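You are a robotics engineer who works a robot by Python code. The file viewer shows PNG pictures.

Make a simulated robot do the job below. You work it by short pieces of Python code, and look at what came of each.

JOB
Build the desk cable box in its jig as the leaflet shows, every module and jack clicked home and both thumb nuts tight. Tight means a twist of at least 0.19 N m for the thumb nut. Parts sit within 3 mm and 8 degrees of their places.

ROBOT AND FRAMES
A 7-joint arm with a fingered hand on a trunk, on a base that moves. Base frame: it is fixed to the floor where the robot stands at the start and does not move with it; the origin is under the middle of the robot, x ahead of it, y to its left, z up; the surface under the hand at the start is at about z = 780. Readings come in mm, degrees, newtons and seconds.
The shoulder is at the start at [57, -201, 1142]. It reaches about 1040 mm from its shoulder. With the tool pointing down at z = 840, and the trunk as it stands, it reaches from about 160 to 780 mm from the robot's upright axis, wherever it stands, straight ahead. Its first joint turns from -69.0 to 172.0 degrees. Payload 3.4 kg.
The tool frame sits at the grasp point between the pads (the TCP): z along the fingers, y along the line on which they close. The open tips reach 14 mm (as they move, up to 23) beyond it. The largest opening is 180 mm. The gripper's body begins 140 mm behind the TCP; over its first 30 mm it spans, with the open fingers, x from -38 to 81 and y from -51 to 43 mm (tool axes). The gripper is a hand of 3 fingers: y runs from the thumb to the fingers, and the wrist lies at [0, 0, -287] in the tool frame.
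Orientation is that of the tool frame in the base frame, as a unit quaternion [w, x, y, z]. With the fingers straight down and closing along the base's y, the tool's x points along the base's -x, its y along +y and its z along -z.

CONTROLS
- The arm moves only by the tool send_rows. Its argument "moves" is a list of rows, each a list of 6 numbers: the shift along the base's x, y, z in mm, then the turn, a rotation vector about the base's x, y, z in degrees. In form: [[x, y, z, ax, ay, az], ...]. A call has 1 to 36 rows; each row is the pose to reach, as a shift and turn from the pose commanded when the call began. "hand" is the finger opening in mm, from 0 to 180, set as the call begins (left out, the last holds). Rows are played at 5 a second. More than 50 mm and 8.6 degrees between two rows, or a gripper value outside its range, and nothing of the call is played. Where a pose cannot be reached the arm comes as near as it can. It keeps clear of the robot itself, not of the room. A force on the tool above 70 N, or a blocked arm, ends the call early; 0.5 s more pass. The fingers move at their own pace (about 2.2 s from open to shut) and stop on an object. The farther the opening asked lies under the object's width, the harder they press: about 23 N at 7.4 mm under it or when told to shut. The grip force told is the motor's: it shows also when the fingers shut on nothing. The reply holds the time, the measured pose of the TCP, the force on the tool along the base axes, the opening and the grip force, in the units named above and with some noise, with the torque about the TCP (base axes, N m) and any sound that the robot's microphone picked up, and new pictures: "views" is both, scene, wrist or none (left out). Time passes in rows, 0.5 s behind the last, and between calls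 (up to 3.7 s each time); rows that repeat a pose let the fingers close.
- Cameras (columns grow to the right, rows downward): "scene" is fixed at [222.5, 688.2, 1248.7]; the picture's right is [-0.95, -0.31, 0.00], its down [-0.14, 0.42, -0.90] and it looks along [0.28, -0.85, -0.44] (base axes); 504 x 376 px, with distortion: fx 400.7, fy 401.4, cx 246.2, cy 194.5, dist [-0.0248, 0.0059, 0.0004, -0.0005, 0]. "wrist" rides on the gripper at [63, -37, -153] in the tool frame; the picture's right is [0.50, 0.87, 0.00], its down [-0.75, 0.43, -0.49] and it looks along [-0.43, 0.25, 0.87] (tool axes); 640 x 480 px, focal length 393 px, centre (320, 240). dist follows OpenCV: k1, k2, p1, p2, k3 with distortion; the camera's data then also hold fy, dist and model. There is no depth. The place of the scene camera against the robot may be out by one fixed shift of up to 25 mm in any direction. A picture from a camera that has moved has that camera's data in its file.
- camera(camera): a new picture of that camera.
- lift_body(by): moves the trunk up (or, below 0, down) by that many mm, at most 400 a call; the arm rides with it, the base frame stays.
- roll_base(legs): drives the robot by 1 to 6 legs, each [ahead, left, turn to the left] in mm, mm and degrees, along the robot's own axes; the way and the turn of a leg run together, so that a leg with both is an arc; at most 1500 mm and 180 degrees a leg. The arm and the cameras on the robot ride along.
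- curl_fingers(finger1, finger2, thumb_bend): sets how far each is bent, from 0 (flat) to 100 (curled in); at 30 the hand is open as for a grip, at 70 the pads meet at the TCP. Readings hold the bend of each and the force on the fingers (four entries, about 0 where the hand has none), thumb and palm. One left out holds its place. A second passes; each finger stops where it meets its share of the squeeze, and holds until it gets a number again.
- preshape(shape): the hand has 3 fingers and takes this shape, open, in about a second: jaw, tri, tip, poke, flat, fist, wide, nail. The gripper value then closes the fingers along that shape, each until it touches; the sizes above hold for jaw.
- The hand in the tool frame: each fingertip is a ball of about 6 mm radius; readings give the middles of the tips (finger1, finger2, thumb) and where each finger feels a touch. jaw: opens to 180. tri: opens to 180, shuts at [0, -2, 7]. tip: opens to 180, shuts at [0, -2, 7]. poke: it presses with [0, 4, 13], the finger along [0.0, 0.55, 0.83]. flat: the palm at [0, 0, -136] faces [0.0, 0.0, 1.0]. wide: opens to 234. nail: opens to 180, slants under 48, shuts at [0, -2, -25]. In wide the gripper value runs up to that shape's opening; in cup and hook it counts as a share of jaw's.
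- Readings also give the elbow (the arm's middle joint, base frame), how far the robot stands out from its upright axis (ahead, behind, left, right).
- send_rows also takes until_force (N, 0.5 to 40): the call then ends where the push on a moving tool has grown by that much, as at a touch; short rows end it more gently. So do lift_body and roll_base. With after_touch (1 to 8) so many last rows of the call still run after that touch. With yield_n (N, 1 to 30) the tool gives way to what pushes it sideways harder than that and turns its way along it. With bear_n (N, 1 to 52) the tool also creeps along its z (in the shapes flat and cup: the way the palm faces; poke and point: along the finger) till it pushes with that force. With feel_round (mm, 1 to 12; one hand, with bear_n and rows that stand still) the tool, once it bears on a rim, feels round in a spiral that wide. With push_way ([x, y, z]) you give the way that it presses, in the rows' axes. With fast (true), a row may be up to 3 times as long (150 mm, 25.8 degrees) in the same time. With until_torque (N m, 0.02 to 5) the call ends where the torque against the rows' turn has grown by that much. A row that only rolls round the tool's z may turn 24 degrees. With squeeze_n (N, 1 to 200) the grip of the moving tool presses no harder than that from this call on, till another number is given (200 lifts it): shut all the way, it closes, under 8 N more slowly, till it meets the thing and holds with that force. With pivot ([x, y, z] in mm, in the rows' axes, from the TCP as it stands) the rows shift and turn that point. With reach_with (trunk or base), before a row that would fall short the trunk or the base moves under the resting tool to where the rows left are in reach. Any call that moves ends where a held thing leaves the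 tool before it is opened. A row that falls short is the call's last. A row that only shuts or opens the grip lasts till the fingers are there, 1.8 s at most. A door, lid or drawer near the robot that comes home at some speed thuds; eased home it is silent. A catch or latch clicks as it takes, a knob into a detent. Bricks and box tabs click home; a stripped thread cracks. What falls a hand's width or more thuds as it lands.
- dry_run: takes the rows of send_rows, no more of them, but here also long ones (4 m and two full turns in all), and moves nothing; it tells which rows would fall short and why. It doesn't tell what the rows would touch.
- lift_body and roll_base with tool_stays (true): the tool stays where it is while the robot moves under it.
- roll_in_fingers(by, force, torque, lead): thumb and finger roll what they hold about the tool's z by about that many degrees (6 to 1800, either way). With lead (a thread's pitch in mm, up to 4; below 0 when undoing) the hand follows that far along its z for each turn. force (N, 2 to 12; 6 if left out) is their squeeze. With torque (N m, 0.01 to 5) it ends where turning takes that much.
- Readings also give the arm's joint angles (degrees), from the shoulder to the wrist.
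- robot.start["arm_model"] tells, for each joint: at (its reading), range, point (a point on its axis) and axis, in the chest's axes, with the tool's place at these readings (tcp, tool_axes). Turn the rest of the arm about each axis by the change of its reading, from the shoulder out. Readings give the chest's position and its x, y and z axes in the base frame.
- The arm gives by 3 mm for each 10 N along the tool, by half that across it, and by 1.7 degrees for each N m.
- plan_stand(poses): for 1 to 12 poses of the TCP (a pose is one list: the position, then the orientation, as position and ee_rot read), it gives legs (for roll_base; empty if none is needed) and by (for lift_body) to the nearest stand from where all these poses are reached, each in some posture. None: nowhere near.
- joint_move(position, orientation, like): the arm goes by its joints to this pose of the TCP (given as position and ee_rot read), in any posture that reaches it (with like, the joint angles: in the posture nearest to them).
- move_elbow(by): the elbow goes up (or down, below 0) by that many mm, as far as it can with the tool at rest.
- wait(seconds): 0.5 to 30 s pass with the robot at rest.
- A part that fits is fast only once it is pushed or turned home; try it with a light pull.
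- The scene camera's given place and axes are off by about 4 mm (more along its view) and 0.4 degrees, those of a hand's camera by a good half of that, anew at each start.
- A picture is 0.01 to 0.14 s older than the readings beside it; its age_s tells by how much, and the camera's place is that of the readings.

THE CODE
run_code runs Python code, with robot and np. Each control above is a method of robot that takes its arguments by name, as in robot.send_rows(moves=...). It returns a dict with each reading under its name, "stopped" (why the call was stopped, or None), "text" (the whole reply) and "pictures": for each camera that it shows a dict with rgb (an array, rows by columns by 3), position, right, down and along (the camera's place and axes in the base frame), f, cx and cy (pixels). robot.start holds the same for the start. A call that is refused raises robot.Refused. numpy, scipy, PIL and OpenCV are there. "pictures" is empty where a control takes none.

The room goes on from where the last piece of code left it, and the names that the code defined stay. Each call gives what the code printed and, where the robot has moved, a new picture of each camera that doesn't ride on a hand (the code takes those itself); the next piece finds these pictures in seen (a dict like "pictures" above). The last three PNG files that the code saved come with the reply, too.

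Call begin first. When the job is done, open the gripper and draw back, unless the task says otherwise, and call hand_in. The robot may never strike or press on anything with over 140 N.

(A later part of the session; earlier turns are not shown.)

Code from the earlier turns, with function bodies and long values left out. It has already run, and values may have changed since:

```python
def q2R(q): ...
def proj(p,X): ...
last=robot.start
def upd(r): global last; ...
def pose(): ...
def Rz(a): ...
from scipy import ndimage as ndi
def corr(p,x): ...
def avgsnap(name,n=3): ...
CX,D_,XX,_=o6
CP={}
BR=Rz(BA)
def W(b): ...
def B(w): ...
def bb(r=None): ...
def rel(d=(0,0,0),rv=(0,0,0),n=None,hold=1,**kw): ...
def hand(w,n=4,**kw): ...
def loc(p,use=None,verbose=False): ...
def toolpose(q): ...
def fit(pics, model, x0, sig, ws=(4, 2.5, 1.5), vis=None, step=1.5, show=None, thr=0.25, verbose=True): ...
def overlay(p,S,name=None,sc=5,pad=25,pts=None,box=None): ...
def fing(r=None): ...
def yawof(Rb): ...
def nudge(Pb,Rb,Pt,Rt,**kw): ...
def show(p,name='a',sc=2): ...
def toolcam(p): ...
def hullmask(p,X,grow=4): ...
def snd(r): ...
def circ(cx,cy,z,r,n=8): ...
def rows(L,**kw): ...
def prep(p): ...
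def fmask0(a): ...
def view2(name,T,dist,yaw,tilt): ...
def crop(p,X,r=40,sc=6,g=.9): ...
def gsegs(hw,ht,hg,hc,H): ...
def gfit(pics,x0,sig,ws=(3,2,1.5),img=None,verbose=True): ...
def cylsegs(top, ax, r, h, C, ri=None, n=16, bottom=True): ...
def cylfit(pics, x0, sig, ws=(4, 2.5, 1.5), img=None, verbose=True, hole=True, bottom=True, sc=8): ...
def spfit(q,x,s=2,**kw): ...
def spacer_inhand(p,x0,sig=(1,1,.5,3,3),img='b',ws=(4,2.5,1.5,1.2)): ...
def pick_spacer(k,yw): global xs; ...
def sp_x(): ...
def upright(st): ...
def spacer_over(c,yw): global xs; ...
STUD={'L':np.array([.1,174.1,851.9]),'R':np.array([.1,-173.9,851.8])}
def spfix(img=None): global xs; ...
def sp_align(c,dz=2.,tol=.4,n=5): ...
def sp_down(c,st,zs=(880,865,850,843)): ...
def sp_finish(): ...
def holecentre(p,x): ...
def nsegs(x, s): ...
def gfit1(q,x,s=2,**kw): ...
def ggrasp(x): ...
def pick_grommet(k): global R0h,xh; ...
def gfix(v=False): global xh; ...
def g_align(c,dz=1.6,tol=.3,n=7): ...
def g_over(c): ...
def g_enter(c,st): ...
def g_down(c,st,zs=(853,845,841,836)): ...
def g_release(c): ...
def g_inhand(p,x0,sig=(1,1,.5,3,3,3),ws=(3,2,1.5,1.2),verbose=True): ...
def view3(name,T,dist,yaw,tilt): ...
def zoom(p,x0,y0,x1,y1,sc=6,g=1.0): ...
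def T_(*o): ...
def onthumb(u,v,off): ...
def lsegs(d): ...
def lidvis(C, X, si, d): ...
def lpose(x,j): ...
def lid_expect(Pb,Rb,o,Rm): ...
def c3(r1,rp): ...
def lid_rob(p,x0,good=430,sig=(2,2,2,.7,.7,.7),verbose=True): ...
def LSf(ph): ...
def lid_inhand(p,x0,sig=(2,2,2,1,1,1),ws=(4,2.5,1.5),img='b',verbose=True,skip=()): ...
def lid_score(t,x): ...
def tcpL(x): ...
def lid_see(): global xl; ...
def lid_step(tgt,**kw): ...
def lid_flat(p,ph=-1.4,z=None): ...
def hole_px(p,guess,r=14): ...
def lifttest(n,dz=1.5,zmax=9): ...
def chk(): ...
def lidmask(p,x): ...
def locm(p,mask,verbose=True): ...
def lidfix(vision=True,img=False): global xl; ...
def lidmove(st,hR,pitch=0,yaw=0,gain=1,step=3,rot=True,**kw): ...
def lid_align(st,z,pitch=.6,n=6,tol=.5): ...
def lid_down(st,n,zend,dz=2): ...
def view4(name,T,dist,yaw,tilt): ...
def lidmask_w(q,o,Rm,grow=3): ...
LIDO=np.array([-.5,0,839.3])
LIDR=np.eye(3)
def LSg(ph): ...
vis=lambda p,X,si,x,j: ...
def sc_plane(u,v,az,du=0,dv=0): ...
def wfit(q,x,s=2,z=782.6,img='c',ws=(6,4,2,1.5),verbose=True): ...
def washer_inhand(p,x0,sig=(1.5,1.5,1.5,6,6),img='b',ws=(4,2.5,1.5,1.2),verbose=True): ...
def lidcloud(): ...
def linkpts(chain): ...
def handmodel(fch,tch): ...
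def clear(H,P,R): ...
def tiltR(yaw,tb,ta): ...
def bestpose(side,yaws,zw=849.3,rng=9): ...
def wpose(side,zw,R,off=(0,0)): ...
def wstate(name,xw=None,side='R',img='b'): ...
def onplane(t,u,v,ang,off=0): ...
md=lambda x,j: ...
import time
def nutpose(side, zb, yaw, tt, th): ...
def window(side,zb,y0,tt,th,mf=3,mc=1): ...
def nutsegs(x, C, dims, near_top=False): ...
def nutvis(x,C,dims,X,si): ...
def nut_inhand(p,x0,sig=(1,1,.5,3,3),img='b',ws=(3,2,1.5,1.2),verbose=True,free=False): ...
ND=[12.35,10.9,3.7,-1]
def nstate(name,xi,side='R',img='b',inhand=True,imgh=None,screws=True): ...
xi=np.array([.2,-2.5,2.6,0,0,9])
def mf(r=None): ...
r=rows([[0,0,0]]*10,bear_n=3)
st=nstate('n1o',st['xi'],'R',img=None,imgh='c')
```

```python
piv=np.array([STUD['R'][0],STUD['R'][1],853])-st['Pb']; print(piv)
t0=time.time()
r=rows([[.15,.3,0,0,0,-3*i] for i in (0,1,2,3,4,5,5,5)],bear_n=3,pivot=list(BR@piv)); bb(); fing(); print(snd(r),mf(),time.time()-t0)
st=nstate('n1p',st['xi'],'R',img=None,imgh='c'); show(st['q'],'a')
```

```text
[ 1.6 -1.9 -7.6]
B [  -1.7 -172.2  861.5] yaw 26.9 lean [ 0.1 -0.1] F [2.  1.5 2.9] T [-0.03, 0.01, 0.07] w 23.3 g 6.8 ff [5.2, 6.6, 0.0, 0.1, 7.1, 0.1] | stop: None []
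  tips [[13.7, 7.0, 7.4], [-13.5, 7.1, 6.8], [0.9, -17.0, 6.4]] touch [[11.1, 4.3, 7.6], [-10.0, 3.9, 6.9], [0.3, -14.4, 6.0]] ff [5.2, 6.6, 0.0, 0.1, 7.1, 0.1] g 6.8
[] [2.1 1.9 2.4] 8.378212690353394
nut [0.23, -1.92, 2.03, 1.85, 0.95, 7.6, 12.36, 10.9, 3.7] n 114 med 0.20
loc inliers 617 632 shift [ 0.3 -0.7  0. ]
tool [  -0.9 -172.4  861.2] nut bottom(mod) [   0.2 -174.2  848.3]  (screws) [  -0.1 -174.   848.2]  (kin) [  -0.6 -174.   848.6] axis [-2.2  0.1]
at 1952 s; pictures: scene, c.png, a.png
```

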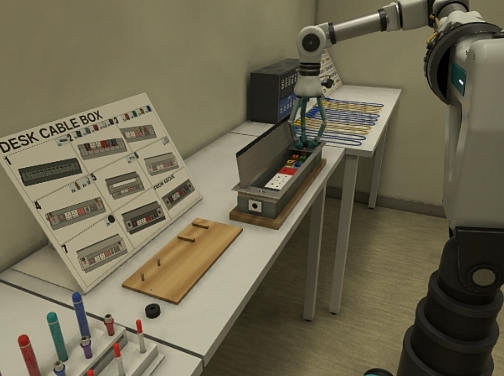

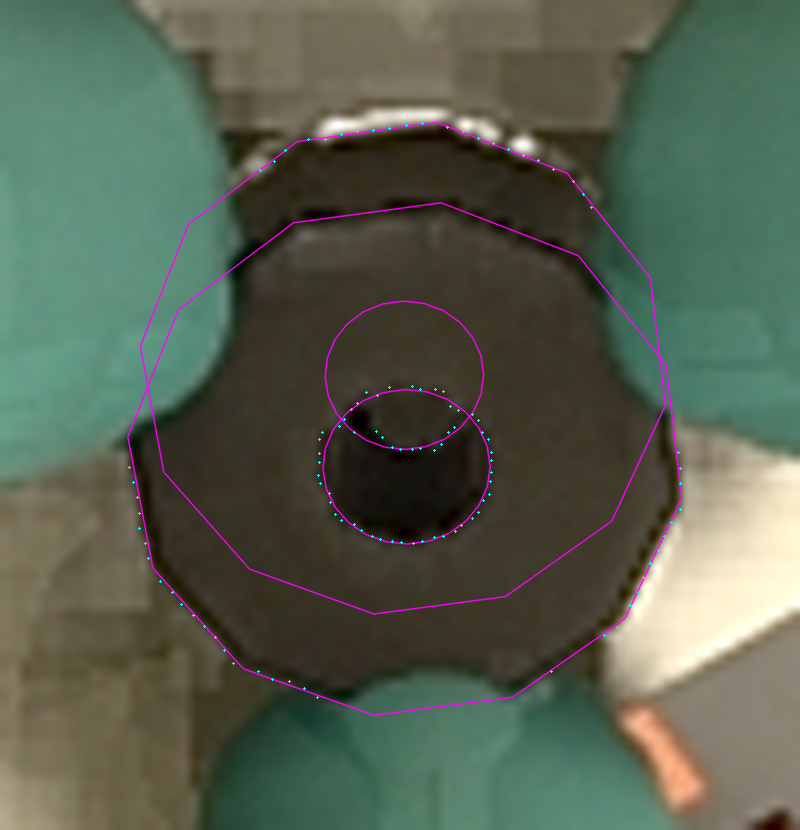

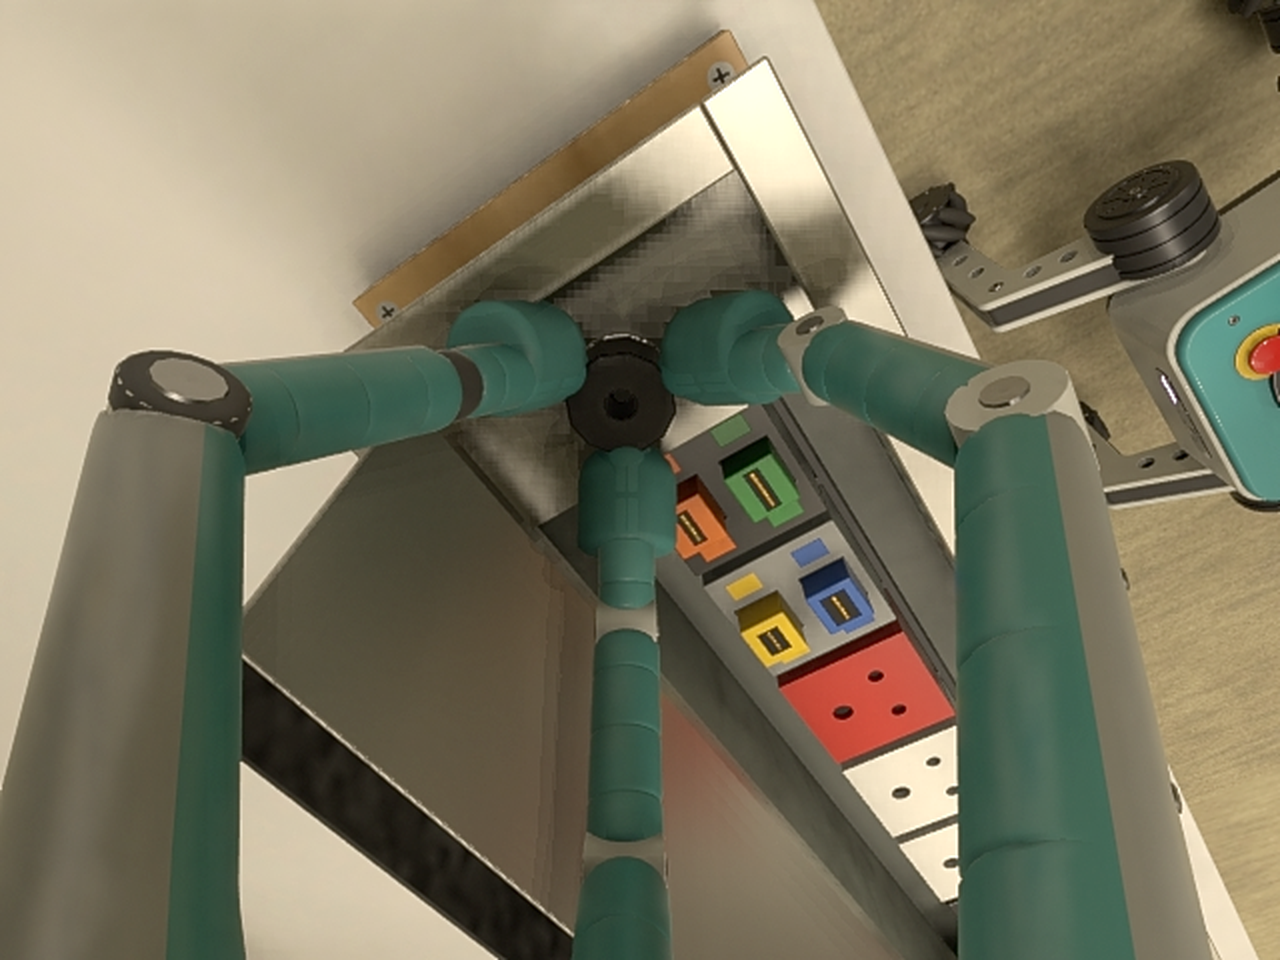

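```python
rel([.3,.3,1],n=1,hold=2); bb(); print(mf())
hand(29,4); bb(); fing()
rel([0,0,2.3],[0,0,13],n=3,hold=2,until_force=3); bb()
def nut_world(q,x0,img='b',sig=(.7,.7,1.5,2,2),verbose=True):
    qq=dict(q); qq.pop('mask',None); qq=prep(qq); qq['mask']=ndi.binary_dilation(qq['mask'],iterations=1); C=B(q['position']); best=None
    dm=[ND[0],ND[1],3.8,1]
    for ph in (0,10,20):
        md=lambda x,j:W(nutsegs(x,C,dm)[:48])
        x=fit([qq],md,list(x0[:5])+[ph],list(sig)+[8],ws=(3,2,1.5,1.2),step=.6,verbose=False,vis=lambda p_,X,si,x,j:nutvis(x,C,dm,B(X),si)&((si<12)|(si>=24)))
        si,tt,m,nrm,w=fit.data[0]; S=md(x,0); X=S[si,0]+(S[si,1]-S[si,0])*tt[:,None]; res=abs(((proj(qq,X)-m)*nrm).sum(1))
        sc=np.exp(-(res/.3)**2).sum()
        if best is None or sc>best[0]: best=(sc,x,m,np.median(res))
    sc,x,m,me=best; x[5]%=30
    if verbose: print('nut world',np.round(x,2).tolist(),'n',len(m),'med %.2f'%me)
    if img: overlay(qq,md(x,0),img,sc=10,pad=12,pts=m)
    return x
def hstate(name,side,ztop,verbose=False):
    p=avgsnap(name); pc=corr(p,CX); S=STUD[side]
    m=hullmask(pc,W(np.array([[S[0]+14*np.cos(a),S[1]+14*np.sin(a),z] for a in np.arange(0,6.3,.4) for z in (842,ztop+1)])),3)
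    q=locm(p,lidmask_w(pc,LIDO,LIDR)|m,verbose=verbose); q['state']=p['state']; CP[name]=q
    P,R=toolpose(q); return q,B(P),BR.T@R
q,Pb,Rb=hstate('n1q','R',859); print(Pb,yawof(Rb)); xn=nut_world(q,[.1,-173.9,858.8,0,0])
```

```text
B [  -1.5 -171.9  861.7] yaw 26.9 lean [ 0.  -0.1] F [0.5 0.2 1.8] T [-0.05, -0.02, 0.05] w 23.2 g 7.1 ff [4.9, 6.0, 0.0, 0.1, 8.0, 0.0] | stop: None []
[1.1 0.2 1.6]
B [  -1.4 -172.5  860.4] yaw 26.9 lean [ 0.  -0.1] F [-0.5  0.8  0.2] T [0.04, 0.02, -0.02] w 29.4 g 0.0 ff [0.1, 0.0, 0.0, 0.1, 0.0, 0.0] | stop: None []
  tips [[18.3, 10.2, 6.2], [-16.5, 9.9, 6.6], [0.0, -19.7, 7.3]] touch None ff [0.1, 0.0, 0.0, 0.1, 0.0, 0.0] g 0.0
B [  -3.5 -172.5  862.5] yaw 39.8 lean [ 0.2 -0.1] F [ 0.2 -0.5 -0.5] T [-0.01, -0.0, -0.03] w 29.5 g 0.1 ff [0.1, 0.1, 0.0, 0.0, 0.2, 0.1] | stop: None []
[  -1.4 -171.9  863.1] 39.83749205203968
nut world [-0.5, -174.65, 860.08, -0.87, 0.31, 18.58] n 92 med 0.12
at 1956 s; pictures: scene, b.png
```

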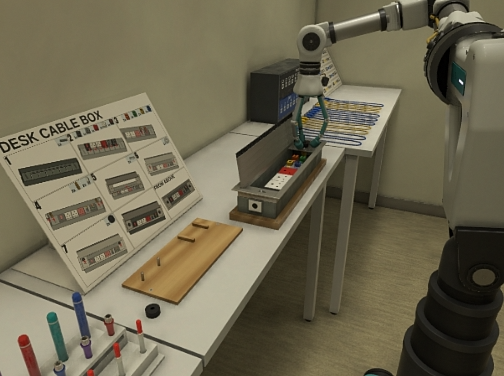

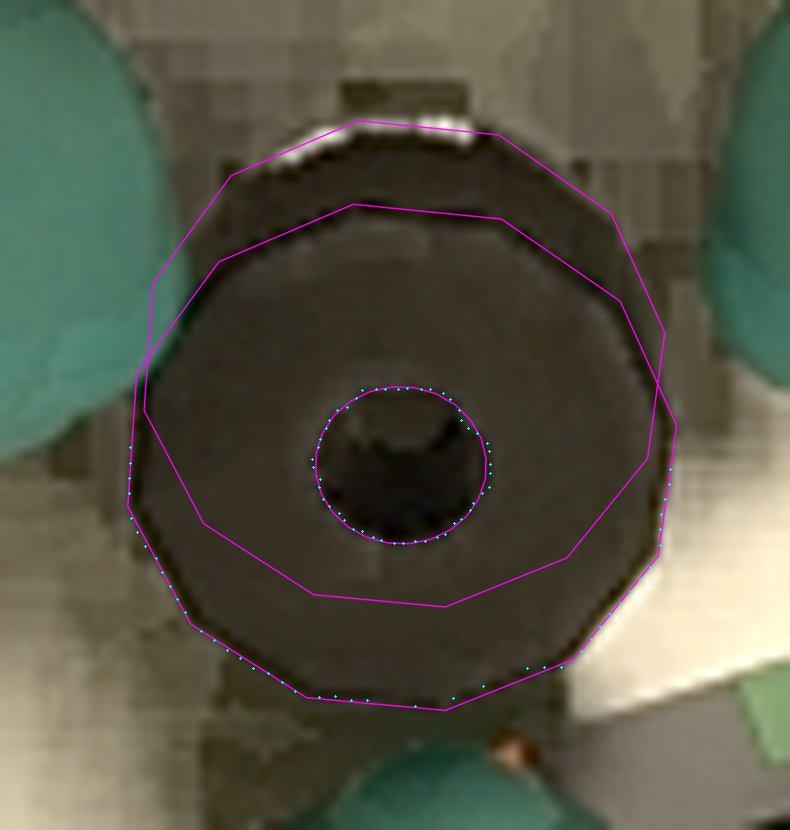

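```python
for zb,tt in ((856.3,0),(856,3),(855.7,5),(855,8),(854.3,10),(852,8),(850.5,8),(850,10)):
    print(zb,tt,max((window('R',zb,36,tt,th,mf=2.5,mc=.3),th) for th in (range(90,200,15) if tt else [0])))
def place(side,zb,yaw,tt,th,Pb,Rb,off=(0,-.7),**kw):
    P,R=nutpose(side,zb,yaw,tt,th); P=P-R@np.array([off[0],off[1],0])
    return nudge(Pb,Rb,P,R,**kw)
def stroke(side,deg,Pb,zb,push=0.,sq=8,tq=.2,wopen=29,n=None):
    # Pb: true TCP position at the start of the stroke
    S=np.array([*STUD[side][:2],zb]); piv=S-Pb; n=n or int(np.ceil(deg/8.))
    y0=yawof(BR.T@pose()[1])
    r=rows([[0,0,0]]*2+[[0,0,-push,0,0,-deg*i/n] for i in range(1,n+1)]+[[0,0,-push,0,0,-deg]],hand=0,squeeze_n=sq,until_torque=tq,pivot=list(BR@piv))
    y1=yawof(BR.T@pose()[1]); T=np.array(r['torque'])@BR; F=np.array(r['force'])@BR
    info=dict(turn=(y0-y1+180)%360-180,T=T,F=F,w=r['gripper_width'],ff=r['finger forces'],stop=r['stopped'],snd=snd(r),r=r)
    if r['stopped'] or info['snd']: return info
    piv2=Rz(-deg)@piv; m=int(np.ceil(deg/8.5))
    r=rows([[0,0,0]]+[[0,0,push,0,0,deg*i/m] for i in range(1,m+1)],hand=wopen,pivot=list(BR@piv2))
    info['Fo']=np.array(r['force'])@BR; info['ffo']=max(r['finger forces']); info['stop2']=r['stopped']; info['snd']=snd(r)
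    return info
def pinfo(i,k=''): print(k,'turn %.1f'%i['turn'],'Tz %.2f'%i['T'][2],'F',i['F'].round(1),'w',i['w'],'ff',np.array(i['ff'])[[0,1,4]],'| open F',np.round(i.get('Fo',0),1),i.get('ffo'),i['stop'] or '',i.get('stop2') or '',i['snd'] or '')
```

```text
856.3 0 ((18, 27, 45), 0)
856 3 ((28, 21, 49), 165)
855.7 5 ((32, 19, 51), 180)
855 8 ((42, 13, 55), 150)
854.3 10 ((48, 9, 57), 150)
852 8 ((34, 19, 53), 135)
850.5 8 ((28, 21, 49), 105)
850 10 ((24, 23, 47), 90)
at 1956 s; pictures: none, as the robot has not moved
```

```python
place('R',856.3,47,3,165,Pb,Rb,n=3,hold=2,until_force=3); bb()
q,Pb,Rb=hstate('n1r','R',859); print(Pb,yawof(Rb),nutpose('R',856.3,47,3,165)[0]); xn=nut_world(q,[.1,-173.9,859.3,0,0],img=None)
for k in range(2):
    t0=time.time(); i=stroke('R',24,Pb,856.3,push=.8); pinfo(i,k); print(time.time()-t0,last['time_s'])
    if i['stop'] or i['snd']: break
q,Pb,Rb=hstate('n1s','R',859); print(Pb,yawof(Rb)); xn=nut_world(q,[.1,-173.9,859.3,0,0])
```

```text
B [  -2.2 -173.1  864.2] yaw 47.0 lean [2.3 1.3] F [0.1 0.  0.4] T [0.01, -0.01, 0.02] w 29.5 g 0.0 ff [0.0, 0.0, 0.0, 0.1, 0.0, 0.0] | stop: None []
[  -0.5 -173.7  863.3] 47.07939033628421 [  -0.2 -174.1  863.3]
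nut world [-0.25, -174.35, 859.21, 0.19, -1.27, 18.52] n 93 med 0.11
0 turn 24.0 Tz 0.02 F [ 0.3 -0.5  0.9] w 22.6 ff [5.2 5.2 4.2] | open F [ 0.2  0.1 -0.2] 0.1   
8.47363829612732 1961.7
1 turn 24.1 Tz 0.03 F [ 0.5  0.4 -0.4] w 21.7 ff [4.6 5.4 5.3] | open F [ 0.3  0.3 -0.8] 0.1   
7.8804802894592285 1965.5
[   0.  -173.1  862.9] 47.007776900248174
nut world [-0.21, -174.16, 858.76, -0.54, -0.37, 6.83] n 96 med 0.14
at 1966 s; pictures: scene, b.png
```

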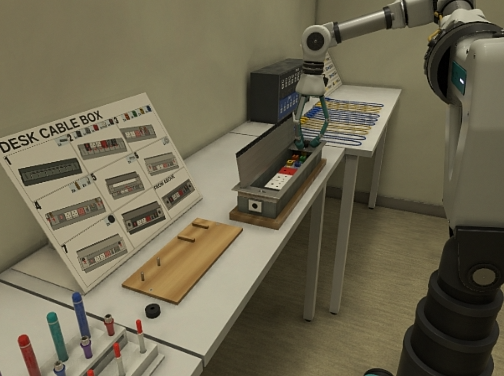

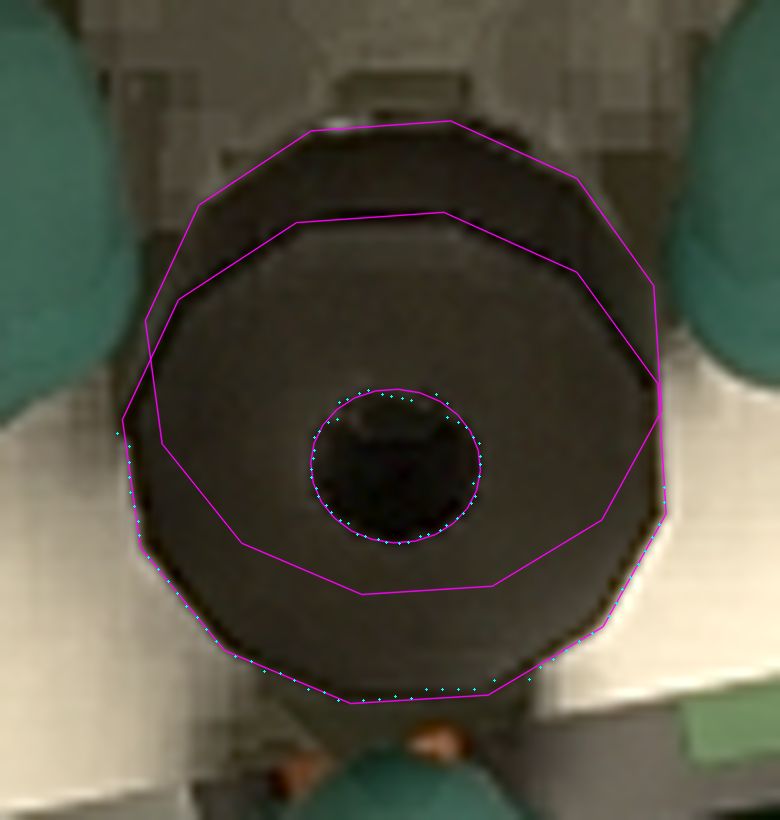

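```python
def height(xn,q,side):
    # height of the nut top, taking it to be on the stud's axis
    C=B(q['position']); d=np.array(xn[:3])-C; S=np.array(STUD[side][:2]); h=d[:2]/np.linalg.norm(d[:2])
    s=((S-C[:2])@h)/(d[:2]@h); return C[2]+s*d[2]
print(height(xn,q,'R'))
TOT=55
for blk in range(2):
    for k in range(7):
        i=stroke('R',24,Pb,856.3,push=1.3); pinfo(i,k); TOT+=21
        if i['stop'] or i['snd']: break
    q,Pb,Rb=hstate('n1s','R',859); print(Pb,yawof(Rb)); xn=nut_world(q,[.1,-173.9,858.8,0,0]); print('TOT',TOT,'h',height(xn,q,'R'))
    if i['stop'] or i['snd']: break
```

```text
858.0643167106764
0 turn 23.8 Tz 0.02 F [-0.4 -0.7  1.7] w 21.6 ff [7.8 7.7 6.5] | open F [ 0.3 -0.5 -0.2] 0.1   
1 turn 23.9 Tz 0.00 F [1.4 1.6 1.2] w 22.3 ff [6.7 6.7 6. ] | open F [0.5 0.3 0. ] 0.1   
2 turn 24.2 Tz 0.01 F [-0.4 -2.4  0.3] w 21.4 ff [6.4 6.6 8.1] | open F [ 0.5 -1.3 -0.2] 0.1   
3 turn 24.1 Tz 0.06 F [ 3.1 -0.4  0.7] w 21.6 ff [6.8 6.1 8.6] | open F [ 0.1  0.1 -0.5] 0.1   
4 turn 23.8 Tz 0.00 F [-0.7 -1.7  1.1] w 21.1 ff [6.9 6.9 8. ] | open F [ 0.2 -0.6 -0.6] 0.1   
5 turn 24.1 Tz 0.02 F [-0.  -1.3 -0.1] w 22.1 ff [7.8 5.7 7.8] | open F [-0.7 -0.6 -1. ] 0.1   
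6 turn 24.3 Tz -0.01 F [1.2 0.9 2.2] w 18.6 ff [6.3 6.5 7.4] | open F [0.3 0.3 0. ] 0.1   
[   0.1 -173.8  863.3] 47.23022287769699
nut world [-0.24, -174.12, 858.41, -1.33, 0.46, 9.05] n 90 med 0.17
TOT 202 h 857.7723526234543
0 turn 23.9 Tz 0.03 F [1.8 2.5 1.9] w 21.4 ff [8.1 8.1 7. ] | open F [0.1 0.4 0.8] 0.1   
1 turn 24.2 Tz 0.03 F [ 0.3 -0.5  0.4] w 20.5 ff [7.3 7.6 8.4] | open F [0.1 0.  0. ] 0.1   
2 turn 24.1 Tz 0.02 F [2.2 1.9 1.4] w 21.8 ff [7.4 7.5 7.1] | open F [ 1.  -0.2  0.5] 0.1   
3 turn 23.7 Tz 0.04 F [ 1.8 -1.4  2.9] w 20.2 ff [7.3 7.4 9.1] | open F [ 0.4  0.2 -0.1] 0.0   
4 turn 24.0 Tz 0.04 F [1.2 0.8 2.3] w 23.0 ff [6.9 7.3 7.6] | open F [-0.6  0.1  0.4] 0.1   
5 turn 24.2 Tz 0.03 F [-0.   0.2  4. ] w 21.8 ff [7.8 7.7 8.3] | open F [ 0.3 -0.3 -0.2] 0.1   
6 turn 24.3 Tz 0.02 F [2.1 0.3 1.1] w 22.0 ff [6.3 6.5 6.8] | open F [-0.3 -0.4  0.5] 0.1   
[  -0.1 -173.7  863.1] 47.23842947264029
nut world [-0.24, -174.47, 858.4, 0.08, -1.17, 3.14] n 96 med 0.12
TOT 349 h 857.0637780560414
at 2023 s; pictures: scene, b.png
```

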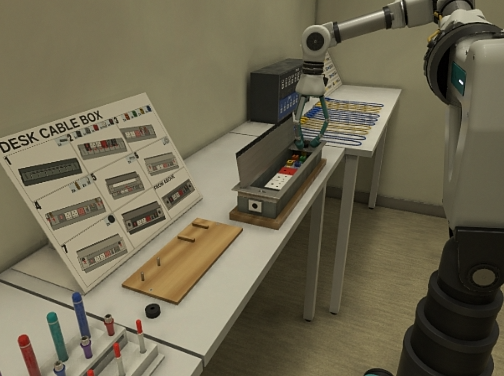

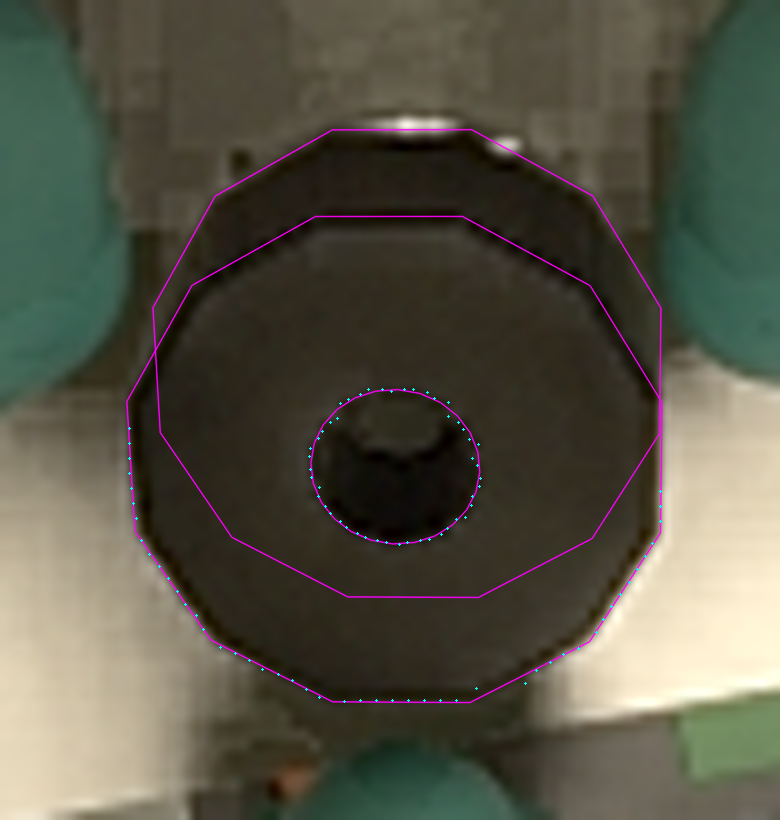

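```python
place('R',854,40,3,165,Pb,Rb,n=3,hold=1,until_force=3); hand(0,4,squeeze_n=8); bb()
r=rows([[0,0,.5],[0,0,1],[0,0,1.5],[0,0,1.5],[0,0,1.5],[0,0,1.5]]); bb(); print('pull',mf())
r=rows([[0,0,-1.5]]*2); hand(29,3); bb()
q,Pb,Rb=hstate('n1t','R',858); print(Pb,yawof(Rb)); xn=nut_world(q,[.1,-173.9,858,0,0],img=None); print(height(xn,q,'R'))
print(window('R',853,36,8,140,mf=2.5,mc=.3))
place('R',853.5,45,8,140,Pb,Rb,n=4,hold=2,until_force=3); bb()
q,Pb,Rb=hstate('n1t','R',858); place('R',853.3,51,8,140,Pb,Rb,n=3,hold=2,until_force=3); bb(); fing()
q,Pb,Rb=hstate('n1t','R',858); print(Pb,yawof(Rb),nutpose('R',853.3,51,8,140)[0]); xn=nut_world(q,[.1,-173.9,858,0,0]); print(height(xn,q,'R')); show(q,'a')
```

```text
B [  -1.7 -174.3  861.3] yaw 39.8 lean [2.6 1.4] F [-0.1  0.1  0.5] T [0.01, 0.01, 0.0] w 21.0 g 7.7 ff [6.7, 6.2, 0.0, 0.1, 8.3, 0.0] | stop: None []
B [  -1.6 -174.   861.8] yaw 39.8 lean [2.6 1.4] F [-0.5 -0.1 -2.1] T [0.01, 0.0, 0.03] w 21.0 g 8.1 ff [7.1, 6.0, 0.0, 0.0, 8.3, 0.1] | stop: None []
pull [-0.8 -0.8 -2.5]
B [  -1.8 -173.7  861.3] yaw 39.8 lean [2.6 1.4] F [0.2 1.1 0.1] T [-0.02, -0.03, -0.02] w 28.7 g 0.1 ff [0.0, 0.0, 0.1, 0.0, 0.0, 0.0] | stop: None []
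[  -1.  -173.2  861.7] 39.759871166668006
nut world [-0.45, -174.46, 858.59, -0.58, -0.27, 3.89] n 90 med 0.13
857.0712801789701
(38, 15, 53)
B [  -2.4 -174.   859.6] yaw 45.3 lean [7.9 0.9] F [0.1 0.  0.7] T [-0.05, 0.0, -0.05] w 28.7 g 0.0 ff [0.0, 0.0, 0.1, 0.0, 0.0, 0.0] | stop: None []
B [  -2.4 -175.1  860.3] yaw 51.4 lean [7.8 1.6] F [-0.5 -0.7  0.3] T [-0.02, 0.01, 0.02] w 28.7 g 0.0 ff [0.1, 0.1, 0.1, 0.0, 0.0, 0.1] | stop: None []
  tips [[18.4, 9.9, 8.2], [-18.8, 11.0, 6.9], [0.1, -20.7, 7.0]] touch None ff [0.1, 0.1, 0.1, 0.0, 0.0, 0.1] g 0.0
[  -1.4 -174.6  859.9] 51.20778146085202 [  -0.9 -174.1  860.2]
nut world [-0.34, -174.14, 858.01, -2.31, 5.12, 2.96] n 96 med 0.19
857.2724757876841
at 2035 s; pictures: scene, b.png, a.png
```

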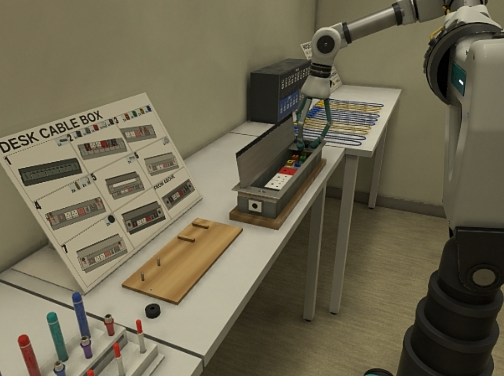

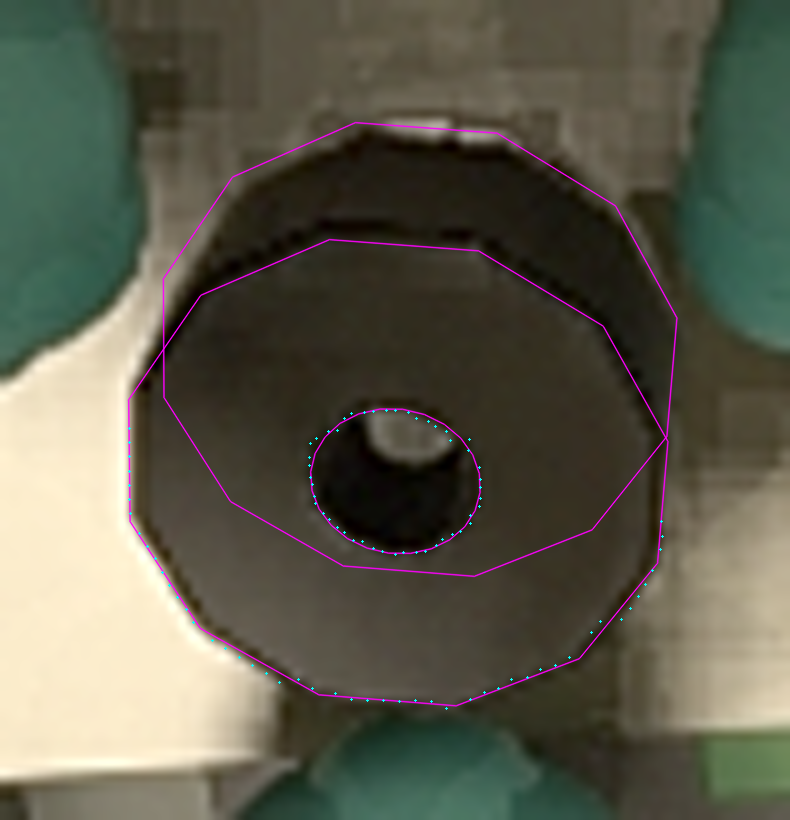

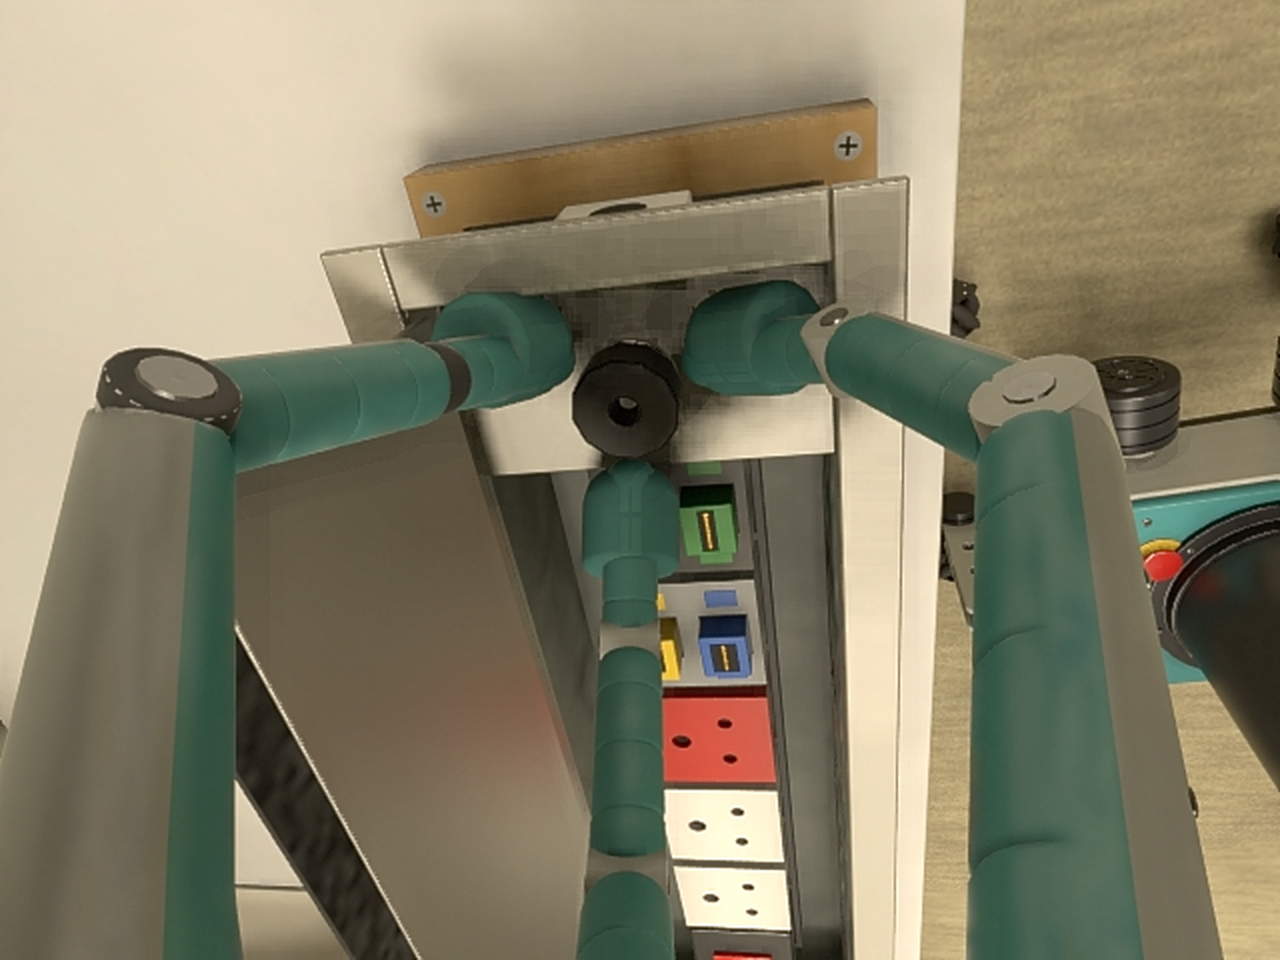

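```python
def block(side,n,deg,y0,tt,th,h,dz=3.9,tq=.15,sq=8,verbose=True):
    global q,Pb,Rb,xn
    zb=h-dz
    q,Pb,Rb=hstate('nb',side,h+1)
    P,R=nutpose(side,zb,y0,tt,th); P=P-R@np.array([0,-.7,0])
    if np.linalg.norm(P-Pb)>.5 or abs((yawof(Rb)-y0+180)%360-180)>1:
        r=place(side,zb,y0,tt,th,Pb,Rb,n=max(2,int(abs((yawof(Rb)-y0+180)%360-180)/6)+1),hold=1,until_force=4)
        if r['stopped']: bb(); return None,h
    for k in range(n):
        i=stroke(side,deg,P,zb,push=0,sq=sq,tq=tq)
        if verbose: pinfo(i,k)
        if i['stop'] or i['snd'] or i.get('stop2') or i['ffo']>2.5 or i['w']<17: return i,h
    q,Pb,Rb=hstate('nb',side,h+1); xn=nut_world(q,[*STUD[side][:2],h,0,0],sig=(.7,.7,1.5,.5,.5),verbose=False); h2=height(xn,q,side)
    print('   TCP',Pb,'yaw %.1f'%yawof(Rb),'h %.2f'%h2,'phase %.1f'%xn[5])
    return None,h2
h=857.1
for b in range(3):
    i,h=block('R',6,33,51,8,140,h)
    if i: break
```

```text
0 turn 33.0 Tz -0.01 F [-0.1  0.5  0.7] w 20.2 ff [5.1 5.  5.8] | open F [-0.3  0.5 -0.3] 0.1   
1 turn 33.0 Tz 0.01 F [-0.8  1.6  0.3] w 22.2 ff [5.4 5.5 5.7] | open F [-0.2  0.1 -0.1] 0.0   
2 turn 33.0 Tz 0.01 F [ 1.4 -0.9 -0.6] w 21.2 ff [7.6 6.7 8.6] | open F [ 0.2 -0.4 -0.7] 0.1   
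3 turn 32.9 Tz 0.02 F [ 0.4 -3.1  0.7] w 21.2 ff [6.6 6.5 7.6] | open F [ 0.9 -0.5 -0.1] 0.1   
4 turn 33.1 Tz 0.05 F [1.4 0.8 0.9] w 20.2 ff [6.3 7.8 8.3] | open F [ 0.4 -0.3 -0.4] 0.1   
5 turn 32.9 Tz 0.03 F [3.9 1.2 0.6] w 20.4 ff [7.  7.3 8.2] | open F [ 0.  -0.4 -0.5] 0.1   
   TCP [  -1.9 -173.3  860.7] yaw 50.8 h 856.70 phase 23.9
0 turn 32.9 Tz 0.05 F [-0.3 -2.4 -0.3] w 19.7 ff [7.1 7.  8.2] | open F [ 0.4 -0.3  0. ] 0.1   
1 turn 33.3 Tz 0.01 F [ 0.2 -1.6 -0.4] w 19.9 ff [5.2 5.  6.8] | open F [ 0.1 -0.4 -0.1] 0.1   
2 turn 32.9 Tz 0.02 F [ 2.5 -0.4  0.5] w 20.3 ff [7.7 6.4 8.6] | open F [ 0.1 -0.1  0.9] 0.1   
3 turn 33.3 Tz 0.01 F [-0.5 -1.5  0.2] w 20.5 ff [5.  5.  5.5] | open F [-0.4  0.3  0. ] 0.1   
4 turn 32.7 Tz 0.00 F [ 2.3 -1.7  2.2] w 19.7 ff [7.  6.8 9.7] | open F [ 0.7 -0.3  0.6] 0.1   
5 turn 33.0 Tz 0.03 F [ 2.4 -2.3 -0.4] w 19.8 ff [7.6 6.5 9.4] | open F [ 0.5  0.1 -0.3] 0.1   
   TCP [  -1.  -173.2  859.5] yaw 51.3 h 856.08 phase 23.2
0 turn 32.8 Tz 0.00 F [-1.6 -1.6 -0.3] w 21.3 ff [6.4 5.9 6.4] | open F [ 0.5 -0.9  0.1] 0.1   
1 turn 32.9 Tz 0.01 F [0.5 1.1 0. ] w 21.4 ff [4.6 4.8 4.8] | open F [-0.4 -0.5  0. ] 0.1   
2 turn 32.7 Tz 0.04 F [ 3.4  0.8 -0.1] w 21.7 ff [6.4 7.6 7.5] | open F [-0.3 -0.2 -0.2] 0.1   
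3 turn 33.0 Tz 0.01 F [ 0.6 -0.5 -0.9] w 20.9 ff [4.8 6.2 4.9] | open F [-0.2  0.6 -0.6] 0.1   
4 turn 33.0 Tz 0.01 F [-0.3 -0.6 -0.7] w 21.9 ff [5.7 6.7 6.6] | open F [-1.1 -0.1 -1. ] 0.1   
5 turn 32.9 Tz 0.01 F [ 0.4  0.7 -0.1] w 22.0 ff [4.3 5.2 5.3] | open F [-0.6 -0.3  0.8] 0.1   
   TCP [  -1.7 -173.   859.2] yaw 50.6 h 855.54 phase 21.4
at 2121 s; pictures: scene, b.png
```

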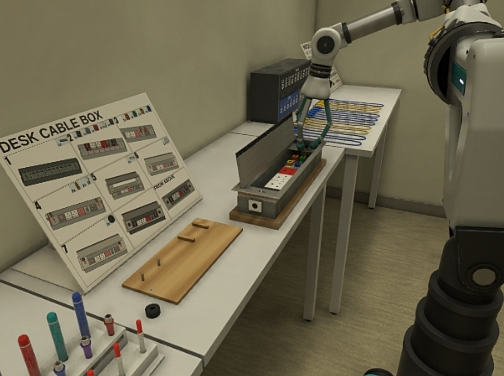

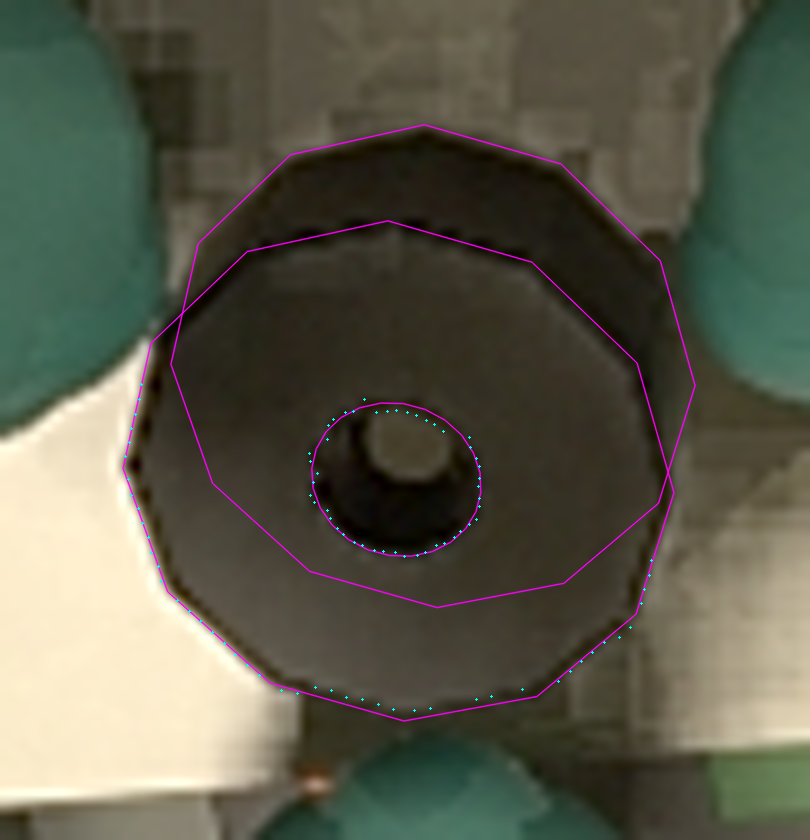

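```python
for b in range(4):
    i,h=block('R',6,30,50,8,125,h,dz=3.6)
    if i: break
```

```text
0 turn 30.0 Tz 0.01 F [ 0.3 -1.8  1.6] w 20.2 ff [5.5 6.  5.9] | open F [0.2 0.  0.2] 0.1   
1 turn 30.2 Tz 0.04 F [-0.8  1.5  0. ] w 20.7 ff [7.8 7.7 7.9] | open F [ 0.7 -0.4  0.8] 0.1   
2 turn 29.8 Tz 0.01 F [1.5 0.3 0.4] w 22.4 ff [4.7 5.  4.8] | open F [0.1 0.2 0.3] 0.1   
3 turn 30.3 Tz -0.01 F [-2.1 -1.   0.2] w 22.1 ff [5.2 5.  4.2] | open F [-0.6  0.3  0.6] 0.1   
4 turn 29.8 Tz 0.03 F [ 0.9 -0.9 -0.3] w 21.0 ff [4.2 4.7 5.3] | open F [-0.1 -0.1  0.2] 0.1   
5 turn 30.1 Tz 0.04 F [-1.4 -0.7 -0.4] w 19.6 ff [5.3 5.4 5.6] | open F [ 0.1 -0.7 -0.7] 0.1   
   TCP [  -1.4 -173.5  858.6] yaw 50.2 h 855.14 phase 11.0
0 turn 30.1 Tz 0.02 F [-0.7  1.5  1.2] w 20.4 ff [7.5 7.7 7.6] | open F [-0.4  0.2 -0.3] 0.1   
1 turn 29.9 Tz 0.01 F [ 0.9 -0.4 -0.6] w 21.4 ff [5.8 5.9 6.1] | open F [-0.3  0.5  0.4] 0.1   
2 turn 29.9 Tz 0.04 F [-0.3  1.1  0.5] w 21.8 ff [5.2 5.4 4.4] | open F [ 0.1 -0.6 -0.4] 0.1   
3 turn 29.9 Tz 0.03 F [ 0.4  0.9 -0.1] w 20.3 ff [5.  5.1 6. ] | open F [ 0.3 -0.9 -0.1] 0.0   
4 turn 30.2 Tz 0.00 F [-0.2  0.4  1.7] w 19.8 ff [5.3 5.9 5.3] | open F [-0.2  0.3  0.4] 0.1   
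5 turn 30.2 Tz -0.02 F [-2.3  1.2  0.4] w 21.5 ff [7.2 6.6 6.8] | open F [-0.2 -0.   0.2] 0.1   
   TCP [  -0.7 -173.8  859.8] yaw 50.2 h 854.81 phase 27.5
0 turn 30.1 Tz 0.01 F [-1.  -0.3 -0.3] w 23.0 ff [6.3 6.2 5. ] | open F [ 1.1 -0.3  0.5] 1.0   
1 turn 30.0 Tz 0.02 F [ 0.2  1.  -0.3] w 21.0 ff [6.6 8.1 7.9] | open F [-0.1 -0.6  1.5] 0.8   
2 turn 29.9 Tz 0.08 F [-0.1  1.8  1. ] w 23.2 ff [8.  8.1 6.3] | open F [ 0.2 -0.5 -0.1] 0.5   
3 turn 30.1 Tz 0.06 F [-2.1  2.6 -0.6] w 23.1 ff [8.4 8.  5.2] | open F [ 0.9 -0.6  0.6] 1.2   
4 turn 29.9 Tz 0.10 F [-1.1  2.8  0.1] w 23.5 ff [8.  8.8 6. ] | open F [ 1.1 -0.5  0.2] 0.8   
5 turn 29.4 Tz 0.13 F [-2.3  0.3  1.9] w 22.5 ff [9.4 8.4 5.5] | open F [ 1.1 -0.5 -0.1] 1.1   
   TCP [  -1.8 -174.   857.4] yaw 50.0 h 854.31 phase 11.2
0 turn 29.9 Tz 0.10 F [-2.9 -0.8  0.9] w 23.3 ff [7.7 7.4 5.3] | open F [-1.2 -0.1  0.5] 2.0   
1 turn 30.0 Tz 0.13 F [2.1 0.8 0.6] w 24.1 ff [6.2 8.  8.2] | open F [ 0.3 -0.5 -0.1] 0.8   
2 turn 29.8 Tz 0.09 F [-1.   2.3  0.7] w 22.9 ff [6.  7.3 6.7] | open F [-0.3  0.4 -1.1] 0.6   
3 turn 30.0 Tz 0.16 F [ 0.5 -1.   1.8] w 23.1 ff [5.6 7.6 9.2] | open F [-0.3  0.6  1.2] 2.0   
4 turn 29.7 Tz 0.16 F [-1.3  1.  -0.6] w 22.1 ff [5.7 7.8 8.3] | open F [-0.5  0.9  2.3] 2.0   
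5 turn 29.8 Tz 0.13 F [-0.3 -0.8  0. ] w 20.7 ff [7.3 6.8 6. ] | open F [0.4 0.2 2.1] 1.9   
   TCP [  -1.4 -172.9  857.6] yaw 50.1 h 854.33 phase 3.7
at 2232 s; pictures: scene, b.png
```

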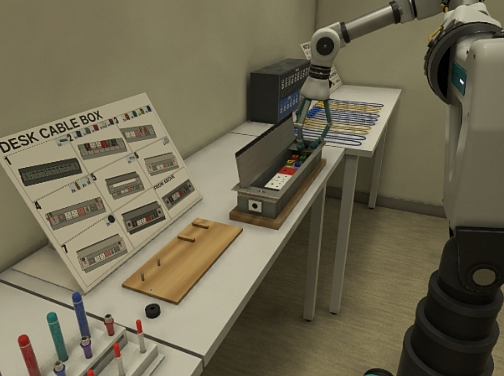

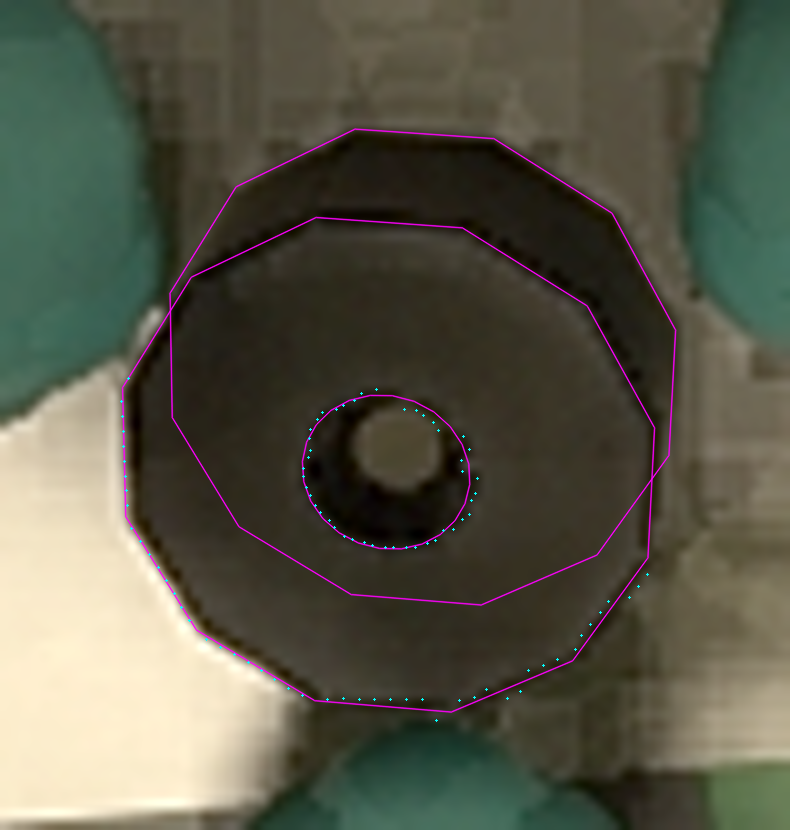

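```python
def tq(n=5):
    T=[];F=[]
    for _ in range(n):
        r=upd(robot.wait(seconds=.5)); T.append(np.array(r['torque'])@BR); F.append(np.array(r['mean force'])@BR)
    return np.mean(T,0).round(3),np.mean(F,0).round(1)
print(window('R',851,36,4,130,mf=2.5,mc=.3),window('R',851,36,5,120,mf=2.5,mc=.3))
rel([0,0,1],n=1,hold=1)
q,Pb,Rb=hstate('nb','R',855); place('R',851.2,46,5,120,Pb,Rb,off=(0,-1),n=3,hold=2,until_force=4); bb(); fing()
q,Pb,Rb=hstate('nb','R',855); xn=nut_world(q,[*STUD['R'][:2],854.4,0,0],sig=(.7,.7,1.5,.5,.5),img=None); print(Pb,yawof(Rb))
print('zero',tq())
hand(0,5,squeeze_n=20); bb(); fing(); print('gripped',tq(3))
piv=np.array([*STUD['R'][:2],851])-Pb
for k in range(5):
    r=rows([[0,0,0,0,0,-1.5],[0,0,0,0,0,-3],[0,0,0,0,0,-3]],pivot=list(BR@piv),until_torque=.2); T,F=tq(3); print(k,'yaw %.1f'%yawof(BR.T@pose()[1]),T,F,last['finger forces'],last['gripper_width'],snd(r))
    if T[2]>.23 or snd(r): break
fing(); p=avgsnap('n1u'); nut_inhand(p,[0,-1,3.5,0,0],sig=(2,2,1,6,6),img='c')
```

```text
(22, 27, 49) (26, 23, 49)
B [  -3.2 -174.1  857.6] yaw 46.1 lean [ 4.6 -1.3] F [ 0.3  0.4 -0.6] T [-0.02, -0.03, -0.01] w 30.2 g 0.1 ff [0.1, 0.0, 0.1, 0.0, 0.1, 0.0] | stop: None []
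  tips [[17.9, 10.3, 7.0], [-17.1, 10.7, 7.2], [-0.3, -21.1, 7.2]] touch None ff [0.1, 0.0, 0.1, 0.0, 0.1, 0.0] g 0.1
nut world [-0.62, -174.84, 856.6, -0.02, -0.19, 4.94] n 88 med 0.14
[  -1.2 -173.7  857.1] 46.15546413183351
zero (array([0., 0., 0.]), array([ 0.1,  0.1, -0.2]))
B [  -2.3 -175.4  855.8] yaw 46.1 lean [ 4.6 -1.2] F [ 0.2 -1.8 -0.1] T [0.03, 0.02, -0.08] w 22.8 g 19.9 ff [16.3, 18.4, 0.0, 0.0, 18.5, 0.1] | stop: None []
  tips [[12.0, 6.1, 6.3], [-14.0, 8.0, 6.7], [0.2, -15.0, 6.4]] touch [[9.2, 4.7, 6.3], [-11.2, 5.6, 7.2], [-0.7, -12.6, 5.7]] ff [16.3, 18.4, 0.0, 0.0, 18.5, 0.1] g 19.9
gripped (array([ 0. ,  0. , -0.1]), array([-0.4, -2.7, -0.1]))
0 yaw 43.1 [0. 0. 0.] [ 0.5 -2.6  0.2] [17.7, 18.7, 0.0, 0.0, 17.0, 0.1] 22.5 []
1 yaw 40.1 [0.  0.  0.1] [-0.5 -2.4 -0.1] [19.7, 20.3, 0.1, 0.1, 16.3, 0.0] 22.3 []
2 yaw 37.0 [-0.   0.   0.1] [-0.5 -2.6  0.2] [19.5, 20.7, 0.1, 0.0, 16.1, 0.0] 22.1 []
3 yaw 34.2 [-0.   0.1  0.2] [-2.1 -2.9  0.1] [20.4, 21.5, 0.0, 0.0, 16.1, 0.0] 22.1 []
4 yaw 31.4 [0.  0.  0.2] [-1.2 -2.2 -0. ] [20.2, 21.9, 0.0, 0.0, 16.0, 0.0] 22.1 []
  tips [[12.4, 7.7, 6.8], [-12.9, 8.5, 5.8], [0.2, -15.0, 6.4]] touch [[9.5, 6.8, 6.1], [-10.7, 7.8, 6.7], [-1.6, -13.2, 5.8]] ff [20.2, 21.9, 0.0, 0.0, 16.0, 0.0] g 20.1
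nut [-2.52, -0.76, 5.42, -6.67, -2.44, 10.52, 12.35, 10.9, 3.7] n 62 med 0.25
at 2253 s; pictures: scene, c.png
```

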